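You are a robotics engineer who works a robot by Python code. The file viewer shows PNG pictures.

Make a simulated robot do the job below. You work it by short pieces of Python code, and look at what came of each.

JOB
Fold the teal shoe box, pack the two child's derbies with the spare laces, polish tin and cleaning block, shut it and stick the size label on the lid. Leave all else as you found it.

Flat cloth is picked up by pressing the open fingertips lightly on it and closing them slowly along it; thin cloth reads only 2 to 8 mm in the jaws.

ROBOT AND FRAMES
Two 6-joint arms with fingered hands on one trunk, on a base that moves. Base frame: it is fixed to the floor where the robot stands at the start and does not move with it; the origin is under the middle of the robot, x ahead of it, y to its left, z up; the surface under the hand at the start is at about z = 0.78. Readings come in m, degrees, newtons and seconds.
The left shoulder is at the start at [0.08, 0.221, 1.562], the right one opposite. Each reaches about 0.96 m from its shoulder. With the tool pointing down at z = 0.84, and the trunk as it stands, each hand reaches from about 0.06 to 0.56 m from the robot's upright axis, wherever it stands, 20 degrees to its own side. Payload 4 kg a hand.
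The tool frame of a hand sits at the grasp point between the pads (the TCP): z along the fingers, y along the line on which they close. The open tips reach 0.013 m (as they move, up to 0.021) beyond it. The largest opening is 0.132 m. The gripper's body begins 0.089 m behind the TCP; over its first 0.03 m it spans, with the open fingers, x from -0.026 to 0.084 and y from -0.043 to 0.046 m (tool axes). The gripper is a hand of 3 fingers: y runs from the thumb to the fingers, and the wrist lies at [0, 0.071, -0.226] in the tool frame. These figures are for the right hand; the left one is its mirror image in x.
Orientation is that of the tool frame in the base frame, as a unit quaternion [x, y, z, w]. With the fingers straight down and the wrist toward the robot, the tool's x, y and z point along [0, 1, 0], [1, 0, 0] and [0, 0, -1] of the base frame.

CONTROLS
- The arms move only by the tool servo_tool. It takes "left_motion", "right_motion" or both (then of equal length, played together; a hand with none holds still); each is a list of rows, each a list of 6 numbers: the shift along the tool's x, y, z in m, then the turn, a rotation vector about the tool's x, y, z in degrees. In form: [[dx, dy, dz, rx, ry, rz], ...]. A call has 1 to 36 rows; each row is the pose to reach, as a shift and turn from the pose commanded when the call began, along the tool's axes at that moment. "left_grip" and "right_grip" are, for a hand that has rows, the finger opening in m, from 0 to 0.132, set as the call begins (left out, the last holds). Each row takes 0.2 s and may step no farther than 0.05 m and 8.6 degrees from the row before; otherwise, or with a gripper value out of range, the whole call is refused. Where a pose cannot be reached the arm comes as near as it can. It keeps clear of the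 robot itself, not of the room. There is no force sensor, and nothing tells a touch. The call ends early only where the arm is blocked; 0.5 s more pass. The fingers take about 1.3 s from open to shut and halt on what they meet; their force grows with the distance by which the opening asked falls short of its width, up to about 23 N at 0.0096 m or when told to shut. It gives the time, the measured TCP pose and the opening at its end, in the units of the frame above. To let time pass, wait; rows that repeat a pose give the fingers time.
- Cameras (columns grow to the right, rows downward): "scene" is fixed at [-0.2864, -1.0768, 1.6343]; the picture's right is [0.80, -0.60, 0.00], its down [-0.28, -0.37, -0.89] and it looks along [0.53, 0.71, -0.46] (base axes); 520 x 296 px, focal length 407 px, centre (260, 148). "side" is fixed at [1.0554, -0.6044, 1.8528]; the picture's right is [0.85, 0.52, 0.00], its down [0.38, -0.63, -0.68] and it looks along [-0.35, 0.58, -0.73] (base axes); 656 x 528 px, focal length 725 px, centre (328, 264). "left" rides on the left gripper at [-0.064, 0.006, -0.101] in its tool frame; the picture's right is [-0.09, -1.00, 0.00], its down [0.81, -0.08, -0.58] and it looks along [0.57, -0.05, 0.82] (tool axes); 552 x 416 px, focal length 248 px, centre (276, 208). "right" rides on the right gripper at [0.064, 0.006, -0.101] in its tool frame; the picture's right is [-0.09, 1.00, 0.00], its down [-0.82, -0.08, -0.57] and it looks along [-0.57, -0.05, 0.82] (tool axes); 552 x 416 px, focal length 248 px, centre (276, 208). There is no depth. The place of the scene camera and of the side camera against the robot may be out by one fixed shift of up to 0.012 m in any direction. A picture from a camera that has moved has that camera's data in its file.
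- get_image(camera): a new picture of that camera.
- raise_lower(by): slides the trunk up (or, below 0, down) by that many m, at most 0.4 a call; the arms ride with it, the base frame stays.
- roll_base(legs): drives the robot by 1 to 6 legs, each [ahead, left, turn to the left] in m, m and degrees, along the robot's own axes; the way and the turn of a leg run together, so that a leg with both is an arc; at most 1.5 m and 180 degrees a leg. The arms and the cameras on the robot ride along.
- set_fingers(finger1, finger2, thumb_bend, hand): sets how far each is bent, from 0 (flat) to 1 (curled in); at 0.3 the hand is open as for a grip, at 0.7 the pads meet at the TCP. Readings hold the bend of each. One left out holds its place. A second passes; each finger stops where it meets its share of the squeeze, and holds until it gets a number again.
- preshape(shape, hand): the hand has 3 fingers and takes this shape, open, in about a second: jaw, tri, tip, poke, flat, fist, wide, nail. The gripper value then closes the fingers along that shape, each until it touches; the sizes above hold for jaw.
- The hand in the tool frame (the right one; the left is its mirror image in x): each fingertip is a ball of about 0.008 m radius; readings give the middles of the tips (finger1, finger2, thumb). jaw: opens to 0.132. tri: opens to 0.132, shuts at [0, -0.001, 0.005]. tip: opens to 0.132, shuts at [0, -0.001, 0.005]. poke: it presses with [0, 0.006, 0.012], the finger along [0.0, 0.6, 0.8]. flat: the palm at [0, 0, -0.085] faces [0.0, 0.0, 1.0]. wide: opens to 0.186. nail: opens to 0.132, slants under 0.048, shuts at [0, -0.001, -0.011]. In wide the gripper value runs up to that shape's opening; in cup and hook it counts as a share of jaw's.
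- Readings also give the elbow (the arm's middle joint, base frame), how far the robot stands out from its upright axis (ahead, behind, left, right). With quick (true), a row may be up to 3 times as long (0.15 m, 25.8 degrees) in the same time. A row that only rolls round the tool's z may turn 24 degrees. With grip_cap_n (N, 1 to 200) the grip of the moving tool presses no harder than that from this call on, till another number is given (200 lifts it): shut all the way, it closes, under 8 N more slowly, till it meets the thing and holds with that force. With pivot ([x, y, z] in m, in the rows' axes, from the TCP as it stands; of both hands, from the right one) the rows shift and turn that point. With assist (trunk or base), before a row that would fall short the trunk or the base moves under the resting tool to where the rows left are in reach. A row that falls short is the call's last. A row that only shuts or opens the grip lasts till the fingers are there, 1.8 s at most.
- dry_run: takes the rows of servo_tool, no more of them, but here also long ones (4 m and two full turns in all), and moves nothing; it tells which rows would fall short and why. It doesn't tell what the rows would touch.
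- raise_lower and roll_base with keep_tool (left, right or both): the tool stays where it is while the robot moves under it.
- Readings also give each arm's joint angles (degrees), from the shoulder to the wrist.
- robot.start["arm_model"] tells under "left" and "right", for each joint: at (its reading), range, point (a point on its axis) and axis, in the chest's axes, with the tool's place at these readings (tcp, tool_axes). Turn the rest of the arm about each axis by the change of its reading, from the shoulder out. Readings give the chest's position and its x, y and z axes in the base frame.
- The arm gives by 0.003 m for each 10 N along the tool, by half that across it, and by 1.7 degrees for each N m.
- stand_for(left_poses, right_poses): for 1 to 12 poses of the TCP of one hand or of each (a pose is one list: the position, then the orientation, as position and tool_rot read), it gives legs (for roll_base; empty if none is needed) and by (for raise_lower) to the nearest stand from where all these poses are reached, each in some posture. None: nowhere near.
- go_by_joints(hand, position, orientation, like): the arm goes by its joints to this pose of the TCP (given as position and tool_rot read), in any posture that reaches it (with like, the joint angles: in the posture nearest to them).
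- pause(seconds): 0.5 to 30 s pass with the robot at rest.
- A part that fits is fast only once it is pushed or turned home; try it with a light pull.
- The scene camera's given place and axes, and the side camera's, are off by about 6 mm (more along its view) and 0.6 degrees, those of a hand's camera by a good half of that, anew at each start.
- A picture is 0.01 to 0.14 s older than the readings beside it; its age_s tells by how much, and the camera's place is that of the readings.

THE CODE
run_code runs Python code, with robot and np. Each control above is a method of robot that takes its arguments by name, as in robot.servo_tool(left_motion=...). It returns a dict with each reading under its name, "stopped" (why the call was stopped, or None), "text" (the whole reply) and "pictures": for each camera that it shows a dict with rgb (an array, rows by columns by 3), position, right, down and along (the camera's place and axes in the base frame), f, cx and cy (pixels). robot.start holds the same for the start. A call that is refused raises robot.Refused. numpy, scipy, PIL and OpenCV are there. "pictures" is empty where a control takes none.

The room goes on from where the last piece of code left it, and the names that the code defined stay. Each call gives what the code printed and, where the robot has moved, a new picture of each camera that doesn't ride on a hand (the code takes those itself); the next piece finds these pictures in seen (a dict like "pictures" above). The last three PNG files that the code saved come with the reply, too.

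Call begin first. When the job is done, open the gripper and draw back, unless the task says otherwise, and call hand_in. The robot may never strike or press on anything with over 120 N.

Request:
begin()

```text
The code runs in /workdir/runs/start0.
t: 0.0
left_position: [0.4433, 0.5941, 0.9509]
left_tool_rot: [0.707, 0.708, -0.001, -0.001]
left_width: 0.1318
left_shape: jaw
left_bend: [0.3, 0.3, 0.3]
left_fingertips: [[-0.0116, 0.0743, 0.005], [0.0118, 0.074, 0.0051], [-0.0002, -0.0754, 0.0041]]
left_joint angles: [40.8, 32.9, 0.0, 48.6, -26.8, -111.5, -44.0]
left_elbow: [0.258, 0.3749, 1.2666]
right_position: [0.5665, -0.0292, 0.9516]
right_tool_rot: [0.708, 0.707, -0.001, 0.0]
right_width: 0.1315
right_shape: jaw
right_bend: [0.3, 0.3, 0.3]
right_fingertips: [[0.0114, 0.0743, 0.0045], [-0.012, 0.0738, 0.0051], [-0.0003, -0.0746, 0.0043]]
right_joint angles: [-18.9, 37.6, 0.0, 40.4, 13.4, -115.7, 20.6]
right_elbow: [0.3225, -0.1374, 1.2896]
trunk travel left (down, up): [-0.814, 0.026]
robot x, y, heading: [-0.0005, 0.0006, 0.1]
stands out: [0.701, 0.29, 0.649, 0.309]
chest position: [0.0048, 0.0022, 1.5599]
chest axes: [[1.0, 0.0, -0.003], [0.0, 1.0, -0.0015], [0.003, 0.0015, 1.0]]
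at 0 s; pictures: scene, side
```

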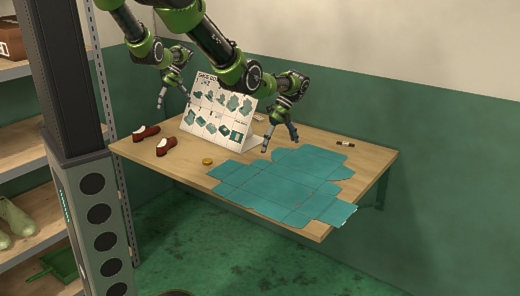

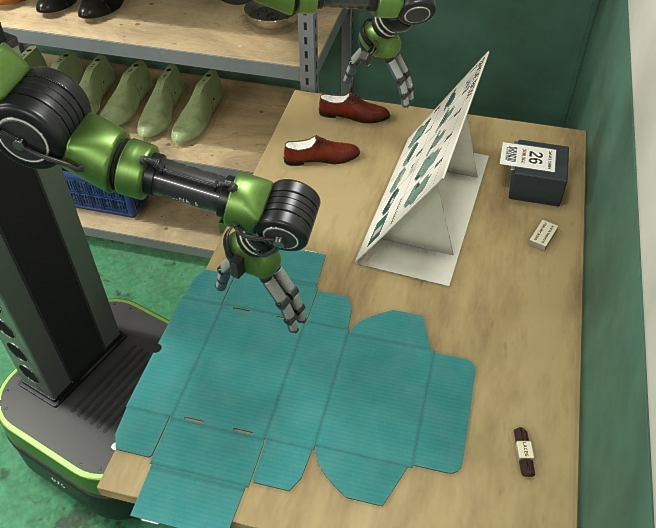

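```python
from PIL import Image
import cv2, json
def save(pic, name, s=2, crop=None):
    a = pic['rgb']
    im = Image.fromarray(np.asarray(a).astype(np.uint8))
    if crop: im = im.crop(crop)
    im = im.resize((int(im.width*s), int(im.height*s)), Image.LANCZOS)
    im.save(name)
print(robot.start.keys())
print(robot.start['arm_model'])
P = {}
for c in ['left','right','side','scene']:
    r = robot.get_image(camera=c)
    P[c] = r['pictures'][c]
    print(c, {k:v for k,v in P[c].items() if k!='rgb'})
save(P['left'],'l.png',2); save(P['right'],'r.png',2); save(P['scene'],'sc.png',4,crop=(100,50,420,260))
```

```text
dict_keys(['stopped', 'text', 't', 'left_position', 'left_tool_rot', 'left_width', 'left_shape', 'left_bend', 'left_fingertips', 'left_joint angles', 'left_elbow', 'right_position', 'right_tool_rot', 'right_width', 'right_shape', 'right_bend', 'right_fingertips', 'right_joint angles', 'right_elbow', 'trunk travel left (down, up)', 'robot x, y, heading', 'stands out', 'chest position', 'chest axes', 'pictures', 'arm_model'])
{'left': {'at': [40.84, 32.88, 0.0, 48.6, -26.78, -111.47, -43.99], 'range': [[-107.0, 107.0], [-66.0, 124.0], [0.0, 0.0], [2.0, 147.0], [-164.0, 164.0], [-115.0, 115.0], [-172.0, 172.0]], 'point': [[0.075, 0.2183, 0.1043], [0.0753, 0.2184, 0.0007], [0.1218, 0.2585, -0.0936], [0.2543, 0.3728, -0.2928], [0.3321, 0.44, -0.3463], [0.5062, 0.5905, -0.38], [0.4615, 0.5906, -0.4338]], 'axis': [[-0.003, -0.0015, 1.0], [0.6539, -0.7566, 0.0008], [0.0, 0.0, 0.0], [0.6539, -0.7566, 0.0008], [-0.7487, -0.6469, 0.145], [0.5346, -0.7184, -0.4451], [0.6389, -0.0013, 0.7693]], 'slides': [False, False, False, False, False, False, False], 'tcp': [0.4367, 0.5909, -0.6059], 'tool_axes': [[-0.0003, 1.0, 0.0019], [1.0, 0.0003, 0.0051], [0.0051, 0.0019, -1.0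]]}, 'right': {'at': [-18.9, 37.59, 0.0, 40.41, 13.35, -115.71, 20.57], 'range': [[-107.0, 107.0], [-66.0, 124.0], [0.0, 0.0], [2.0, 147.0], [-164.0, 164.0], [-115.0, 115.0], [-172.0, 172.0]], 'point': [[0.075, -0.2234, 0.1036], [0.0753, -0.2232, 0.0], [0.1405, -0.2009, -0.0889], [0.321, -0.139, -0.2731], [0.415, -0.1068, -0.3327], [0.6304, -0.033, -0.3803], [0.5856, -0.0329, -0.4341]], 'axis': [[0.003, 0.0015, -1.0], [0.3239, -0.9461, -0.0005], [0.0, 0.0, 0.0], [0.3239, -0.9461, -0.0005], [0.926, 0.3171, -0.2047], [0.2703, -0.9357, -0.2265], [-0.6391, 0.0015, -0.7691]], 'slides': [False, False, False, False, False, False, False], 'tcp': [0.5607, -0.0326, -0.6062], 'tool_axes': [[-0.0001, 1.0, 0.0021], [1.0, 0.0, 0.0048], [0.0048, 0.0021, -1.0]]}}
left {'position': array([0.4499, 0.5299, 1.053 ]), 'right': array([-9.957e-01, -9.300e-02,  7.000e-04]), 'down': array([-0.0757,  0.8139,  0.576 ]), 'along': array([-0.0541,  0.5735, -0.8174]), 'f': 248.3, 'cx': 276.0, 'cy': 208.0, 'age_s': 0.016}
right {'position': array([0.5717, 0.0362, 1.0525]), 'right': array([ 0.9956, -0.0931, -0.0024]), 'down': array([-0.0748, -0.8144,  0.5755]), 'along': array([-0.0556, -0.5729, -0.8177]), 'f': 248.3, 'cx': 276.0, 'cy': 208.0, 'age_s': 0.03}
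side {'position': array([ 1.0554, -0.6044,  1.8528]), 'right': array([0.8539, 0.5205, 0.    ]), 'down': array([ 0.3824, -0.6272, -0.6785]), 'along': array([-0.3532,  0.5793, -0.7346]), 'f': 725.3, 'cx': 328.0, 'cy': 264.0, 'age_s': 0.02}
scene {'position': array([-0.2864, -1.0768,  1.6343]), 'right': array([ 0.8021, -0.5972,  0.    ]), 'down': array([-0.2762, -0.3709, -0.8867]), 'along': array([ 0.5295,  0.7112, -0.4624]), 'f': 406.6, 'cx': 260.0, 'cy': 148.0, 'age_s': 0.026}
at 0 s; pictures: l.png, r.png, sc.png
```

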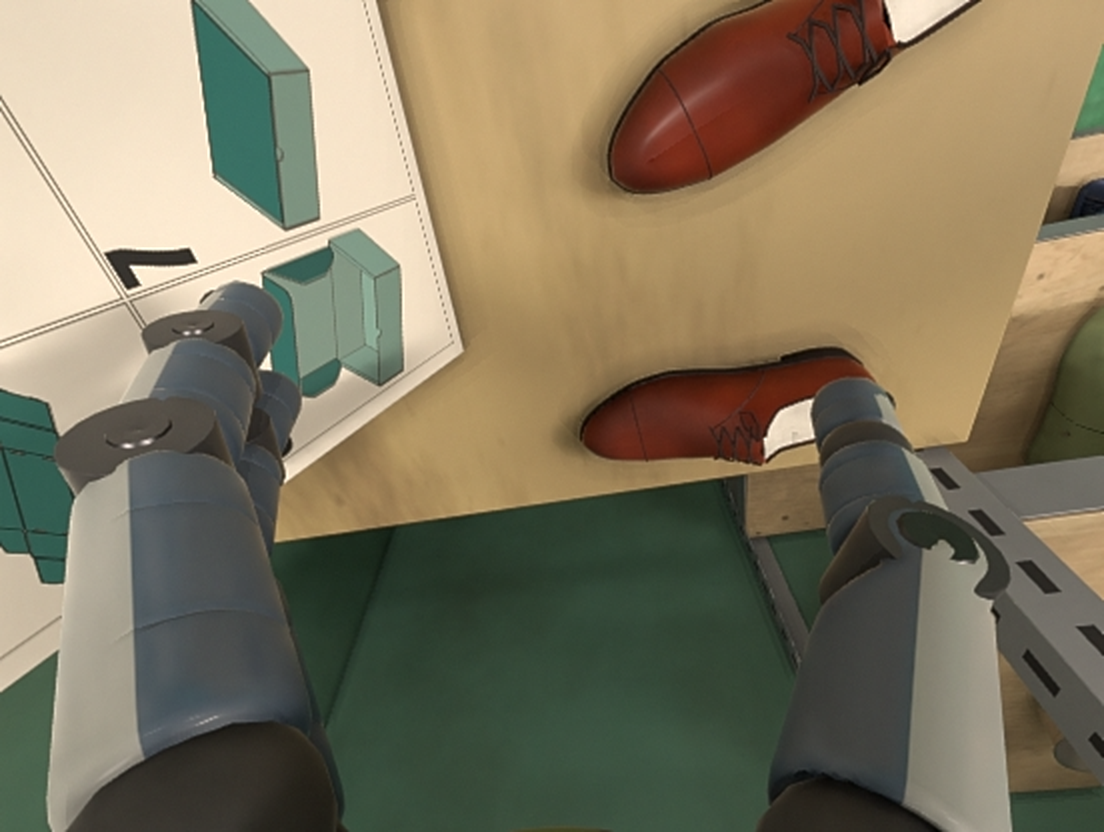

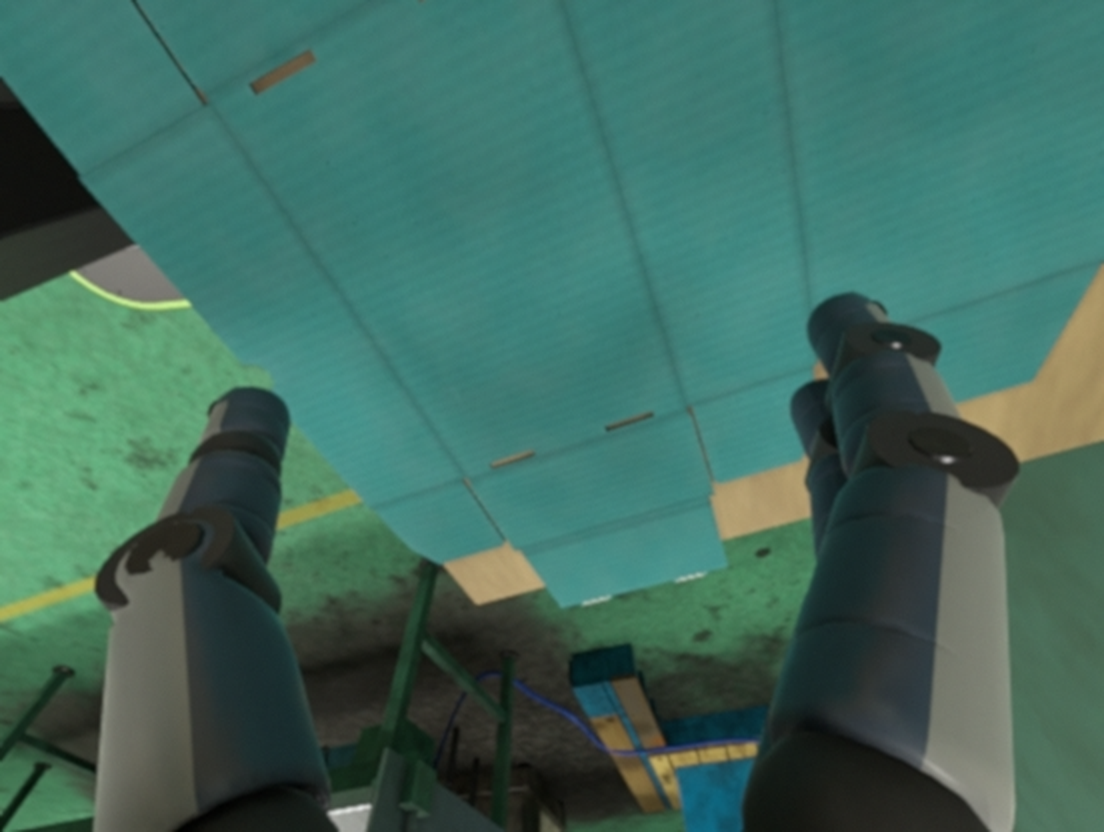

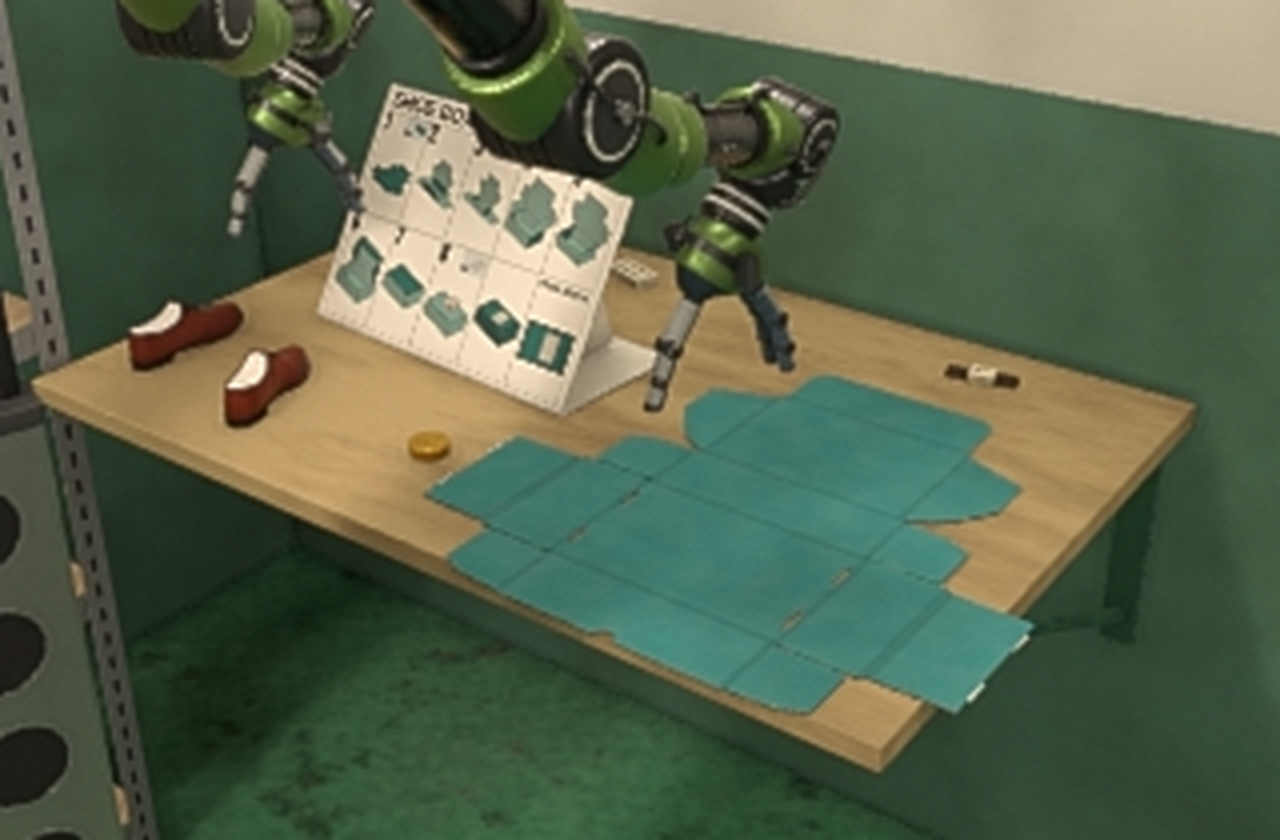

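```python
from scipy.spatial.transform import Rotation as Rot, Slerp
from PIL import ImageDraw
def proj(pic, p):
    p = np.asarray(p, float)
    d = p - pic['position']
    z = d@pic['along']
    return np.stack([pic['cx']+pic['f']*(d@pic['right'])/z, pic['cy']+pic['f']*(d@pic['down'])/z], -1)
def ray(pic,u,v):
    d = pic['along']+pic['right']*(u-pic['cx'])/pic['f']+pic['down']*(v-pic['cy'])/pic['f']
    return d/np.linalg.norm(d)
def onz(pic,u,v,z=0.78):
    d = ray(pic,u,v); t=(z-pic['position'][2])/d[2]
    return pic['position']+t*d
def tri(obs):
    A=np.zeros((3,3)); b=np.zeros(3)
    for pic,u,v in obs:
        d=ray(pic,u,v); M=np.eye(3)-np.outer(d,d); A+=M; b+=M@pic['position']
    p=np.linalg.solve(A,b)
    return p,[np.round(proj(pic,p)-[u,v],1) for pic,u,v in obs]
def topview(pic,name,xr=(0.2,1.05),yr=(-0.5,0.85),z=0.78,res=0.001,grid=0.05):
    # picture: up = +x, left = +y
    xs=np.arange(xr[1],xr[0],-res); ys=np.arange(yr[1],yr[0],-res)
    X,Y=np.meshgrid(xs,ys,indexing='ij')
    pts=np.stack([X,Y,np.full_like(X,z)],-1)
    uv=proj(pic,pts).astype(np.float32)
    dep=(pts-pic['position'])@pic['along']
    uv[dep<=0]=-10
    im=cv2.remap(np.asarray(pic['rgb']).astype(np.uint8),uv[...,0]-0.5,uv[...,1]-0.5,cv2.INTER_CUBIC)
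    im=Image.fromarray(im); d=ImageDraw.Draw(im,'RGBA')
    if grid:
        for x in np.arange(np.ceil(xr[0]/grid)*grid,xr[1],grid):
            r=(xr[1]-x)/res; d.line([(0,r),(im.width,r)],fill=(255,255,255,60)); d.text((2,r),f'{x:.2f}',fill=(255,255,0,255))
        for y in np.arange(np.ceil(yr[0]/grid)*grid,yr[1],grid):
            c=(yr[1]-y)/res; d.line([(c,0),(c,im.height)],fill=(255,255,255,60)); d.text((c+1,2),f'{y:.2f}',fill=(255,255,0,255))
    if name: im.save(name)
    return im
P0=dict(P)
topview(P['side'],'t1.png'); topview(P['scene'],'t2.png'); save(P['side'],'s.png',2)
```

```text
at 0 s; pictures: t1.png, t2.png, s.png
```

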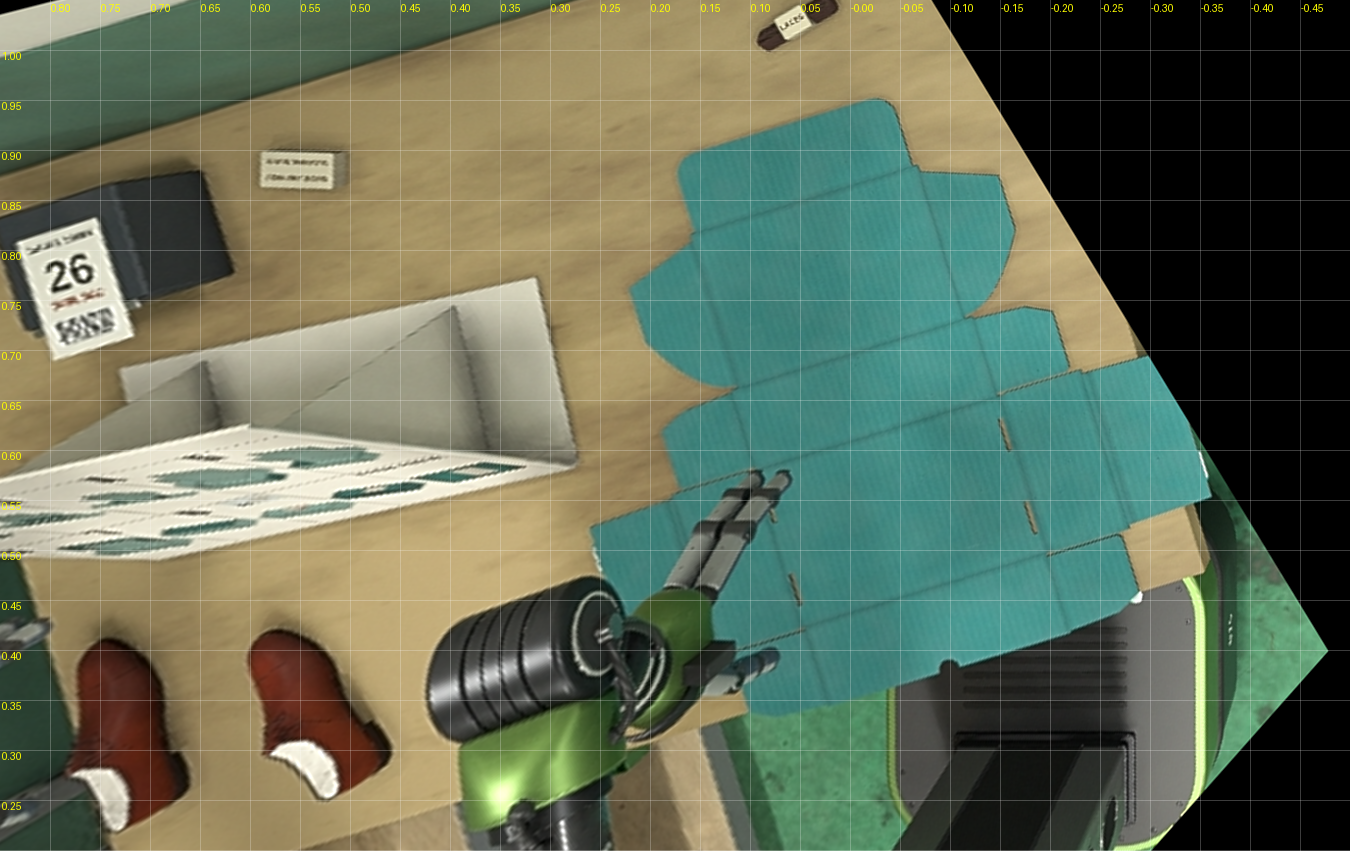

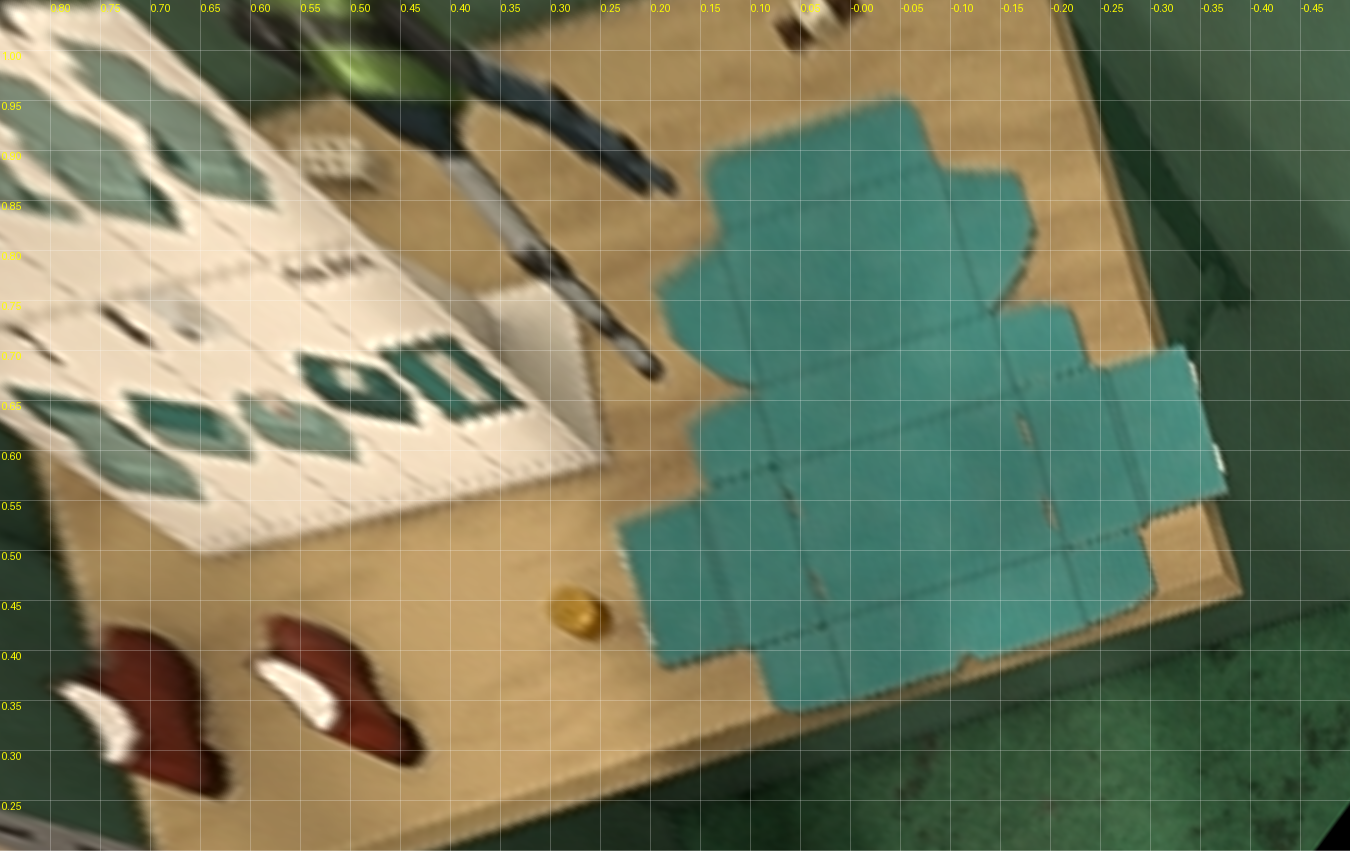

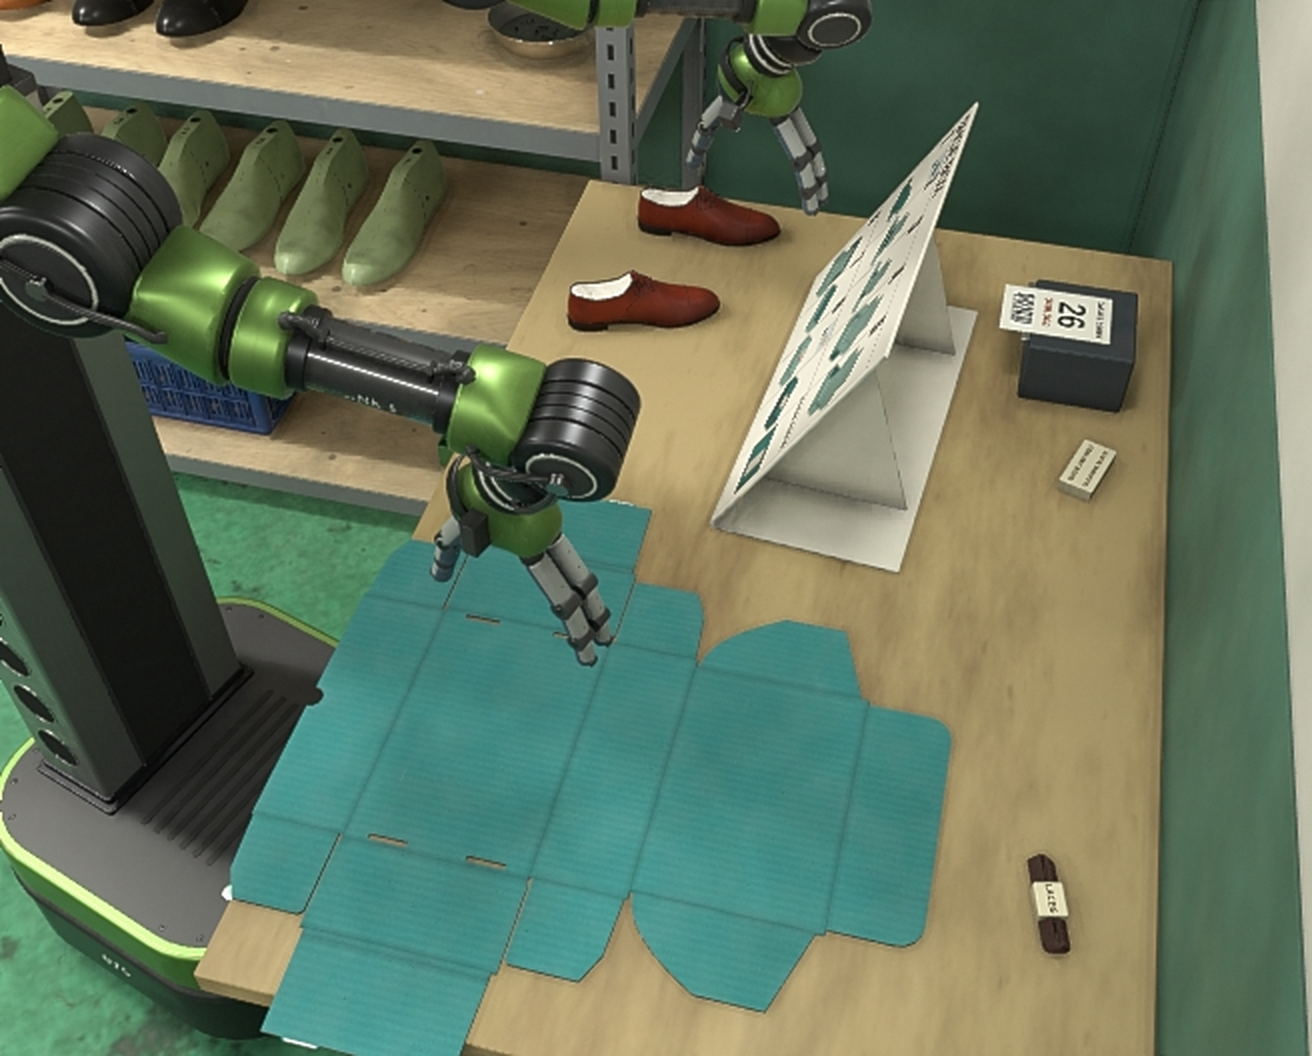

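```python
np.set_printoptions(precision=4,suppress=True,linewidth=160)
ST={}; CMD={}
def upd(r):
    for k,v in r.items():
        if k not in ('pictures','text'): ST[k]=v
    return r
upd(robot.start)
def meas(h): return np.array(ST[h+'_position'],float), Rot.from_quat(ST[h+'_tool_rot'])
def sync(h=None):
    for k in ([h] if h else ['left','right']): CMD[k]=meas(k)
sync()
def rows_for(h,poses):
    p0,R0=CMD[h]
    return [list(map(float,np.r_[R0.inv().apply(np.asarray(p)-p0), np.degrees((R0.inv()*R).as_rotvec())])) for p,R in poses]
def interp(a,b,n):
    s=Slerp([0,1],Rot.concatenate([a[1],b[1]]))
    return [(a[0]+(np.asarray(b[0])-a[0])*t, s(t)) for t in np.linspace(0,1,n+1)[1:]]
def nsteps(a,b,step,astep):
    return max(1,int(np.ceil(np.linalg.norm(np.asarray(b[0])-a[0])/step)),int(np.ceil(np.degrees((a[1].inv()*b[1]).magnitude())/astep)))
def path(h,wps,step=0.03,astep=7,start=None):
    out=[]; cur=start or CMD[h]
    for w in wps:
        w=(np.asarray(w[0],float), w[1] if w[1] is not None else cur[1])
        out+=interp(cur,w,nsteps(cur,w,step,astep)); cur=w
    return out
def err(h):
    p,R=meas(h); return p-CMD[h][0], np.degrees((R*CMD[h][1].inv()).as_rotvec())
def play(L=None,R=None,lg=None,rg=None,quiet=False,**kw):
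    T={k:list(v) for k,v in (('left',L),('right',R)) if v}
    n=max(len(v) for v in T.values())
    for k in T: T[k]+= [T[k][-1]]*(n-len(T[k]))
    i=0; ok=True
    while i<n:
        a=dict(kw)
        for k in T: a[k+'_motion']=rows_for(k,T[k][i:i+36])
        if i==0:
            if lg is not None: a['left_grip']=lg
            if rg is not None: a['right_grip']=rg
        r=upd(robot.servo_tool(**a))
        for k in T: CMD[k]=T[k][i:i+36][-1]
        if r['stopped']:
            print('STOPPED',r['stopped']); print(r['text'][:600])
            for k in T: sync(k)
            ok=False; break
        i+=36
    if not quiet:
        for k in T:
            e=err(k); print(k,'at',meas(k)[0],'err mm',np.round(e[0]*1000,1),'deg',np.round(e[1],1),'w',ST[k+'_width'],'J',ST[k+'_joint angles'])
    return ok
def go(h,wps,grip=None,step=0.03,astep=7,**kw):
    pt=path(h,wps,step,astep)
    return play(L=pt,lg=grip,**kw) if h=='left' else play(R=pt,rg=grip,**kw)
def dry(h,wps,show=True):
    r=robot.dry_run(**{h+'_motion':rows_for(h,wps)})
    if show: print(r['text'][:900])
    return r
def Rzy(z,y):
    z=np.asarray(z,float); z=z/np.linalg.norm(z); y=np.asarray(y,float); y=y-z*(y@z); y/=np.linalg.norm(y)
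    return Rot.from_matrix(np.c_[np.cross(y,z),y,z])
def img(c):
    r=robot.get_image(camera=c); upd(r); return r['pictures'][c]
CAM={}
for h in ['left','right']:
    p,R=meas(h); pc=P0[h]
    CAM[h]=(R.inv().apply(pc['position']-p), R.inv().apply(np.array([pc['right'],pc['down'],pc['along']])))
print(CAM)
def campose(h,cpos,target,down):
    al=np.asarray(target,float)-cpos; al/=np.linalg.norm(al)
    dn=np.asarray(down,float); dn=dn-al*(dn@al); dn/=np.linalg.norm(dn); rt=np.cross(dn,al)
    R=Rot.from_matrix(np.c_[rt,dn,al]@CAM[h][1])
    return np.asarray(cpos)-R.apply(CAM[h][0]),R
print(tri([(P0['side'],976/2,102/2),(P0['scene'],100+391/4,50+84/4)]))
print(tri([(P0['side'],888/2,356/2),(P0['scene'],100+632/4,50+198/4)]))
print(tri([(P0['side'],712/2,523/2),(P0['scene'],100+562/4,50+413/4)]))
for dn in ([0,1,0],[0,0,-1],[0,0,1]):
    w=campose('left',np.array([0.30,0.41,1.10]),[0.6,0.48,0.92],dn)
    print(w[0],w[1].as_matrix().T); dry('left',[w])
```

```text
{'left': (array([-0.0642,  0.0062, -0.1021]), array([[-0.0916, -0.9958,  0.0021],
       [ 0.814 , -0.0762, -0.5758],
       [ 0.5736, -0.051 ,  0.8175]])), 'right': (array([ 0.0653,  0.005 , -0.101 ]), array([[-0.0917,  0.9957,  0.0011],
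       [-0.8153, -0.0745, -0.5742],
       [-0.5718, -0.0536,  0.8186]]))}
(array([0.6443, 0.7031, 1.0442]), [array([-0.3,  5.3]), array([-1.1, -1.9])])
(array([0.7278, 0.3229, 1.0001]), [array([-1. , 13.3]), array([-3. , -4.3])])
(array([0.5926, 0.2609, 0.7837]), [array([-0.4,  5.3]), array([-1.6, -1.8])])
[0.4022 0.4277 1.0381] [[ 0.3925  0.9107 -0.1286]
 [ 0.4823 -0.0847  0.8719]
 [ 0.7832 -0.4042 -0.4724]]
every row is in reach
left fingertips at the last pose, as now bent (base frame): [[0.434, 0.407, 1.103], [0.444, 0.429, 1.1], [0.367, 0.431, 0.972]]
[0.4045 0.4338 1.0444] [[ 0.0615  0.1084 -0.9922]
 [-0.2317  0.9685  0.0915]
 [ 0.9708  0.2243  0.0847]]
left hand would fall short: row 1 (row 1: joint 5 at its end (1 is at the shoulder); short by 0.173 m and 115.0 degrees; another posture of the arm reaches the last pose; with assist the robot looks for a place from which the rows are in reach)
left fingertips at the last pose, as now bent (base frame): [[0.389, 0.504, 1.065], [0.39, 0.506, 1.041], [0.423, 0.361, 1.039]]
[0.3983 0.4335 1.0339] [[ 0.903   0.1166  0.4135]
 [ 0.146  -0.9885 -0.04  ]
 [ 0.404   0.0965 -0.9096]]
every row is in reach
left fingertips at the last pose, as now bent (base frame): [[0.398, 0.358, 1.023], [0.419, 0.361, 1.033], [0.387, 0.507, 1.035]]
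at 0 s; pictures: scene, side
```

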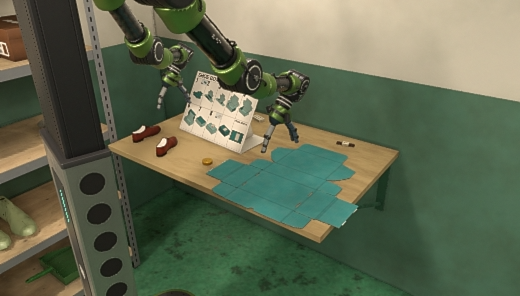

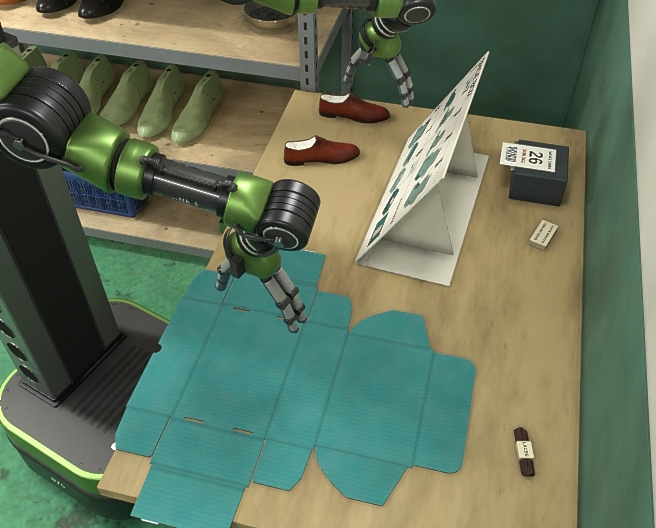

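```python
w=campose('left',np.array([0.33,0.42,1.08]),[0.6,0.50,0.90],[0,1,0])
go('left',[(CMD['left'][0]+[-0.03,-0.05,0.06],None),w])
pc=img('left'); save(pc,'l.png',2.5)
```

```text
left at [0.436  0.5835 0.9632] err mm [  7.6 140.5 -50.6] deg [17.  56.6 15.3] w 0.1318 J [40.5, 29.6, 0.0, 56.2, -27.5, -115.5, -45.8]
at 1 s; pictures: scene, side, l.png
```

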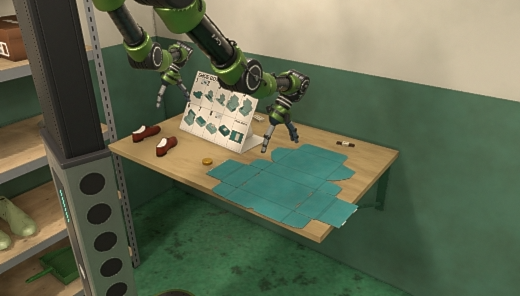

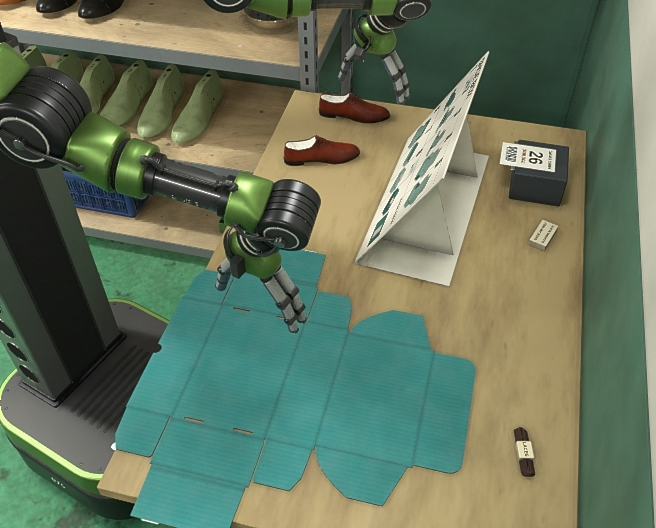

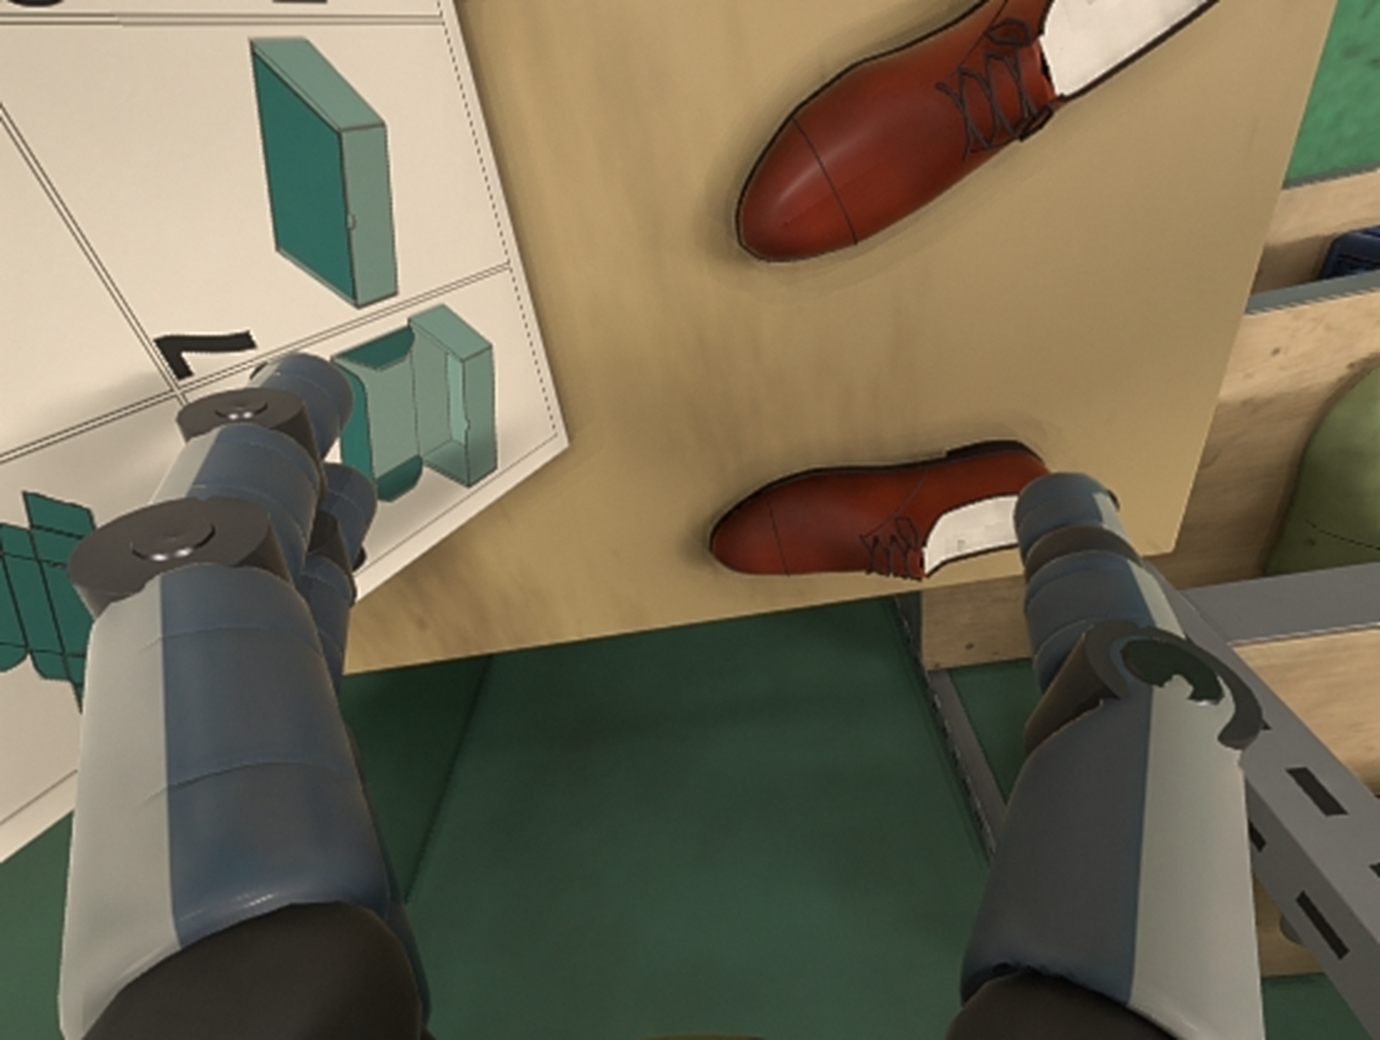

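```python
sync()
AM=robot.start['arm_model']
JI=[0,1,3,4,5,6]
def chest():
    return np.array(ST['chest position']), np.array(ST['chest axes']).T
def fk_c(h,q,full=False):
    m=AM[h]; Rm=np.eye(3); t=np.zeros(3); pts=[]; axs=[]
    for k,j in enumerate(JI):
        a=np.array(m['axis'][j]); a/=np.linalg.norm(a); p=np.array(m['point'][j])
        pts.append(Rm@p+t); axs.append(Rm@a)
        Rj=Rot.from_rotvec(a*np.radians(q[k]-m['at'][j])).as_matrix()
        t=Rm@(p-Rj@p)+t; Rm=Rm@Rj
    p=Rm@np.array(m['tcp'])+t; Rt=Rm@np.array(m['tool_axes']).T
    return (p,Rt,np.array(pts),np.array(axs)) if full else (p,Rt)
def qnow(h): return np.array(ST[h+'_joint angles'])[JI]
def ik(h,pose,q0=None,ch=None,it=60,lim=True):
    cp,cR=ch or chest()
    pt=cR.T@(np.asarray(pose[0])-cp); Rt=cR.T@pose[1].as_matrix()
    q=np.array(qnow(h) if q0 is None else q0,float); rg=np.array(AM[h]['range'])[JI]
    for _ in range(it):
        p,Rm,pts,axs=fk_c(h,q,True)
        e=np.r_[pt-p,0.3*Rot.from_matrix(Rt@Rm.T).as_rotvec()]
        if np.linalg.norm(e)<2e-4: break
        J=np.r_[np.cross(axs,p-pts).T,0.3*axs.T]
        dq=J.T@np.linalg.solve(J@J.T+1e-4*np.eye(6),e)
        dq=np.degrees(dq); dq*=min(1,20/np.abs(dq).max()); q+=dq
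        if lim: q=np.clip(q,rg[:,0],rg[:,1])
    return q,np.linalg.norm(e)
def margin(h,q):
    rg=np.array(AM[h]['range'])[JI]; return np.minimum(q-rg[:,0],rg[:,1]-q).min()
def check(h,poses,q0=None,ch=None,verbose=True):
    q=qnow(h) if q0 is None else q0; qs=[]; bad=[]
    for i,w in enumerate(poses):
        q,e=ik(h,w,q,ch); qs.append(q)
        if e>1e-3: bad.append(i)
    qs=np.array(qs)
    if verbose: print(h,'bad',bad,'qmin',qs.min(0).round(),'qmax',qs.max(0).round(),'end',qs[-1].round())
    return not bad,qs
for h in ['left','right']:
    p,Rm=fk_c(h,qnow(h)); cp,cR=chest(); print(cR@p+cp, meas(h)[0])
LAST={}
def play(L=None,R=None,lg=None,rg=None,quiet=False,chk=True,**kw):
    T={k:list(v) for k,v in (('left',L),('right',R)) if v}
    n=max(len(v) for v in T.values())
    for k in T:
        if chk:
            ok,qs=check(k,T[k],verbose=False)
            if not ok: check(k,T[k]); raise RuntimeError('path not reachable '+k)
        T[k]+= [T[k][-1]]*(n-len(T[k]))
    i=0; ok=True
    while i<n:
        a=dict(kw)
        for k in T: a[k+'_motion']=rows_for(k,T[k][i:i+36])
        if i==0:
            if lg is not None: a['left_grip']=lg
            if rg is not None: a['right_grip']=rg
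        r=upd(robot.servo_tool(**a)); LAST['r']=r
        for k in T: CMD[k]=T[k][i:i+36][-1]
        head=r['text'].split('t: ')[0].strip()
        big=any(np.linalg.norm(err(k)[0])>0.015 or np.linalg.norm(err(k)[1])>6 for k in T)
        if r['stopped'] or 'short' in r['text'] or big:
            print('STOP/SHORT:',r['stopped'],'|',[l for l in r['text'].split('\n') if not l.startswith(('left_','right_','chest','trunk t','robot x','stands','t:'))])
            for k in T: print(k,err(k)); sync(k)
            raise RuntimeError('move ended early')
        i+=36
    if not quiet:
        for k in T:
            e=err(k); print(k,'at',meas(k)[0],'err mm',np.round(e[0]*1000,1),'deg',np.round(e[1],1),'w',ST[k+'_width'],'J',qnow(k))
    return ok
w=campose('left',np.array([0.33,0.42,1.08]),[0.6,0.50,0.90],[0,1,0])
ok,qs=check('left',path('left',[w]))
if ok:
    go('left',[w]); pc=img('left'); save(pc,'l.png',2.5)
```

```text
[0.4331 0.5823 0.964 ] [0.436  0.5835 0.9632]
[ 0.5633 -0.0317  0.9516] [ 0.5664 -0.0288  0.9515]
left bad [0] qmin [  41.   -3.   66.  -24. -115.  -71.] qmax [ 55.  25. 100.  20. -99. -49.] end [ 55.  -3. 100.  20. -99. -71.]
at 1 s; pictures: none, as the robot has not moved
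```

```python
w1=(CMD['left'][0], Rot.from_euler('y',-15,degrees=True)*CMD['left'][1])
ok,qs=check('left',path('left',[w1,w]))
if ok:
    go('left',[w1,w]); pc=img('left'); save(pc,'l.png',2.5)
print(LAST['r']['text'])
```

```text
left bad [] qmin [  42.   -3.   61.  -25. -114.  -71.] qmax [ 55.  27. 100.  20. -99. -46.] end [ 55.  -3. 100.  20. -99. -71.]
left at [0.4259 0.4419 1.0147] err mm [-2.5 -1.1  0.9] deg [ 0.1 -0.1 -0. ] w 0.1318 J [ 55.2  -3.4 100.9  20.  -98.9 -71.9]
t: 4.2
left_position: [0.4259, 0.4419, 1.0147]
left_tool_rot: [0.7, 0.519, 0.233, 0.432]
left_width: 0.1318
left_shape: jaw
left_bend: [0.3, 0.3, 0.3]
left_fingertips: [[-0.0116, 0.0743, 0.005], [0.0118, 0.074, 0.0051], [-0.0002, -0.0754, 0.0041]]
left_joint angles: [55.2, -3.4, 0.0, 100.9, 20.0, -98.9, -71.9]
left_elbow: [0.0893, 0.2339, 1.1848]
right_position: [0.5661, -0.0293, 0.9518]
right_tool_rot: [0.708, 0.707, -0.001, 0.0]
right_width: 0.1315
right_shape: jaw
right_bend: [0.3, 0.3, 0.3]
right_fingertips: [[0.0114, 0.0743, 0.0045], [-0.012, 0.0738, 0.0051], [-0.0003, -0.0746, 0.0043]]
right_joint angles: [-18.9, 37.9, 0.0, 39.7, 13.3, -115.5, 20.6]
right_elbow: [0.3225, -0.1358, 1.2872]
left joints allow a turn about the tool's z of: [90.0, -30.0]
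trunk travel left (down, up): [-0.814, 0.026]
robot x, y, heading: [-0.0005, 0.0006, 0.1]
stands out: [0.701, 0.29, 0.579, 0.31]
chest position: [0.0042, 0.0002, 1.562]
chest axes: [[1.0, 0.0, -0.0022], [0.0, 1.0, -0.001], [0.0022, 0.001, 1.0]]
at 4 s; pictures: scene, side, l.png
```

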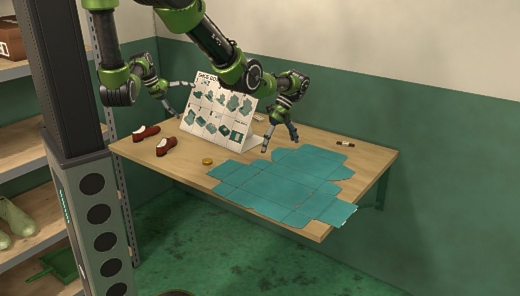

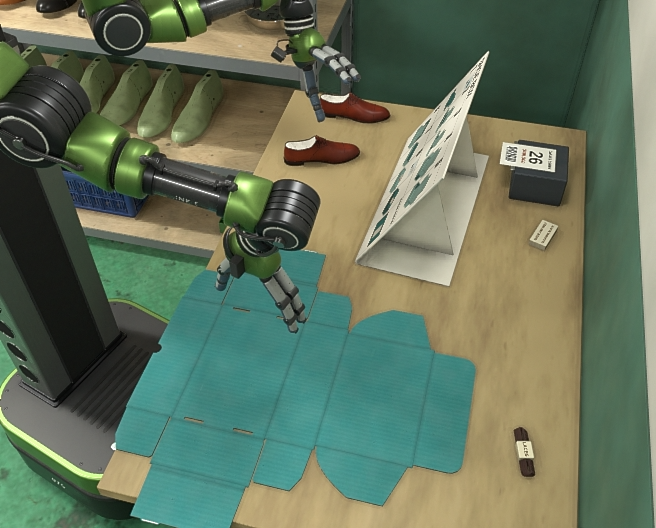

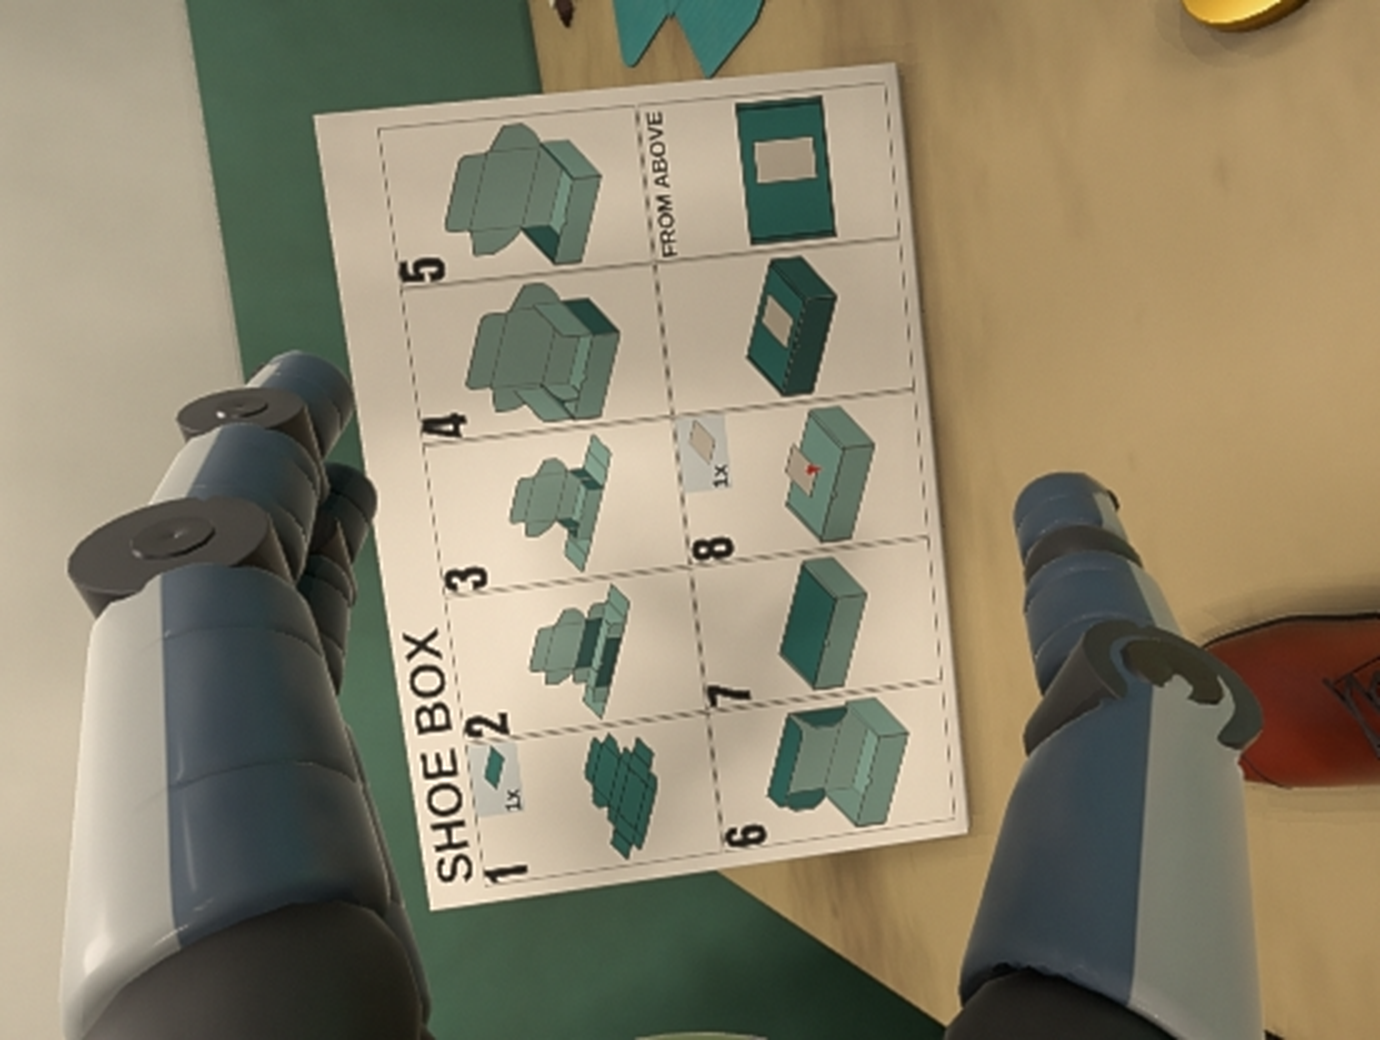

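```python
card1=pc
src=np.float32([[432,910],[315,116],[896,63],[968,833]])/2.5
dst=np.float32([[0,0],[1500,0],[1500,1000],[0,1000]])
H=cv2.getPerspectiveTransform(src-0.5,dst)
Image.fromarray(cv2.warpPerspective(np.asarray(pc['rgb']).astype(np.uint8),H,(1500,1000),flags=cv2.INTER_CUBIC)).save('card.png')
print(onz(pc,896/2.5,63/2.5,0.785),onz(pc,968/2.5,833/2.5,0.785))
w=campose('left',np.array([0.42,0.33,1.0]),[0.6,0.37,0.85],[0,1,0])
print(w[0], w[0]+w[1].apply([0,0.08,0.01]), w[0]+w[1].apply([0,-0.08,0.01]))
ok,qs=check('left',path('left',[w]))
if ok:
    go('left',[w]); pc=img('left'); card2=pc
    Image.fromarray(np.rot90(np.asarray(pc['rgb']).astype(np.uint8),-1)).resize((416*3,552*3),Image.LANCZOS).save('l.png')
```

```text
[0.5778 0.2644 0.785 ] [0.489  0.6723 0.785 ]
[0.5118 0.3443 0.9228] [0.5674 0.3333 0.9801] [0.47   0.3467 0.8539]
left bad [] qmin [ 34.  -2.  81.  18. -97. -69.] qmax [ 51.   2.  97.  19. -86. -58.] end [ 34.   2.  81.  18. -86. -58.]
left at [0.5121 0.3429 0.9237] err mm [ 0.3 -1.4  0.9] deg [-0.1 -0.1 -0.4] w 0.1318 J [ 34.    1.3  82.4  18.  -86.2 -57.9]
at 7 s; pictures: scene, side, card.png, l.png
```

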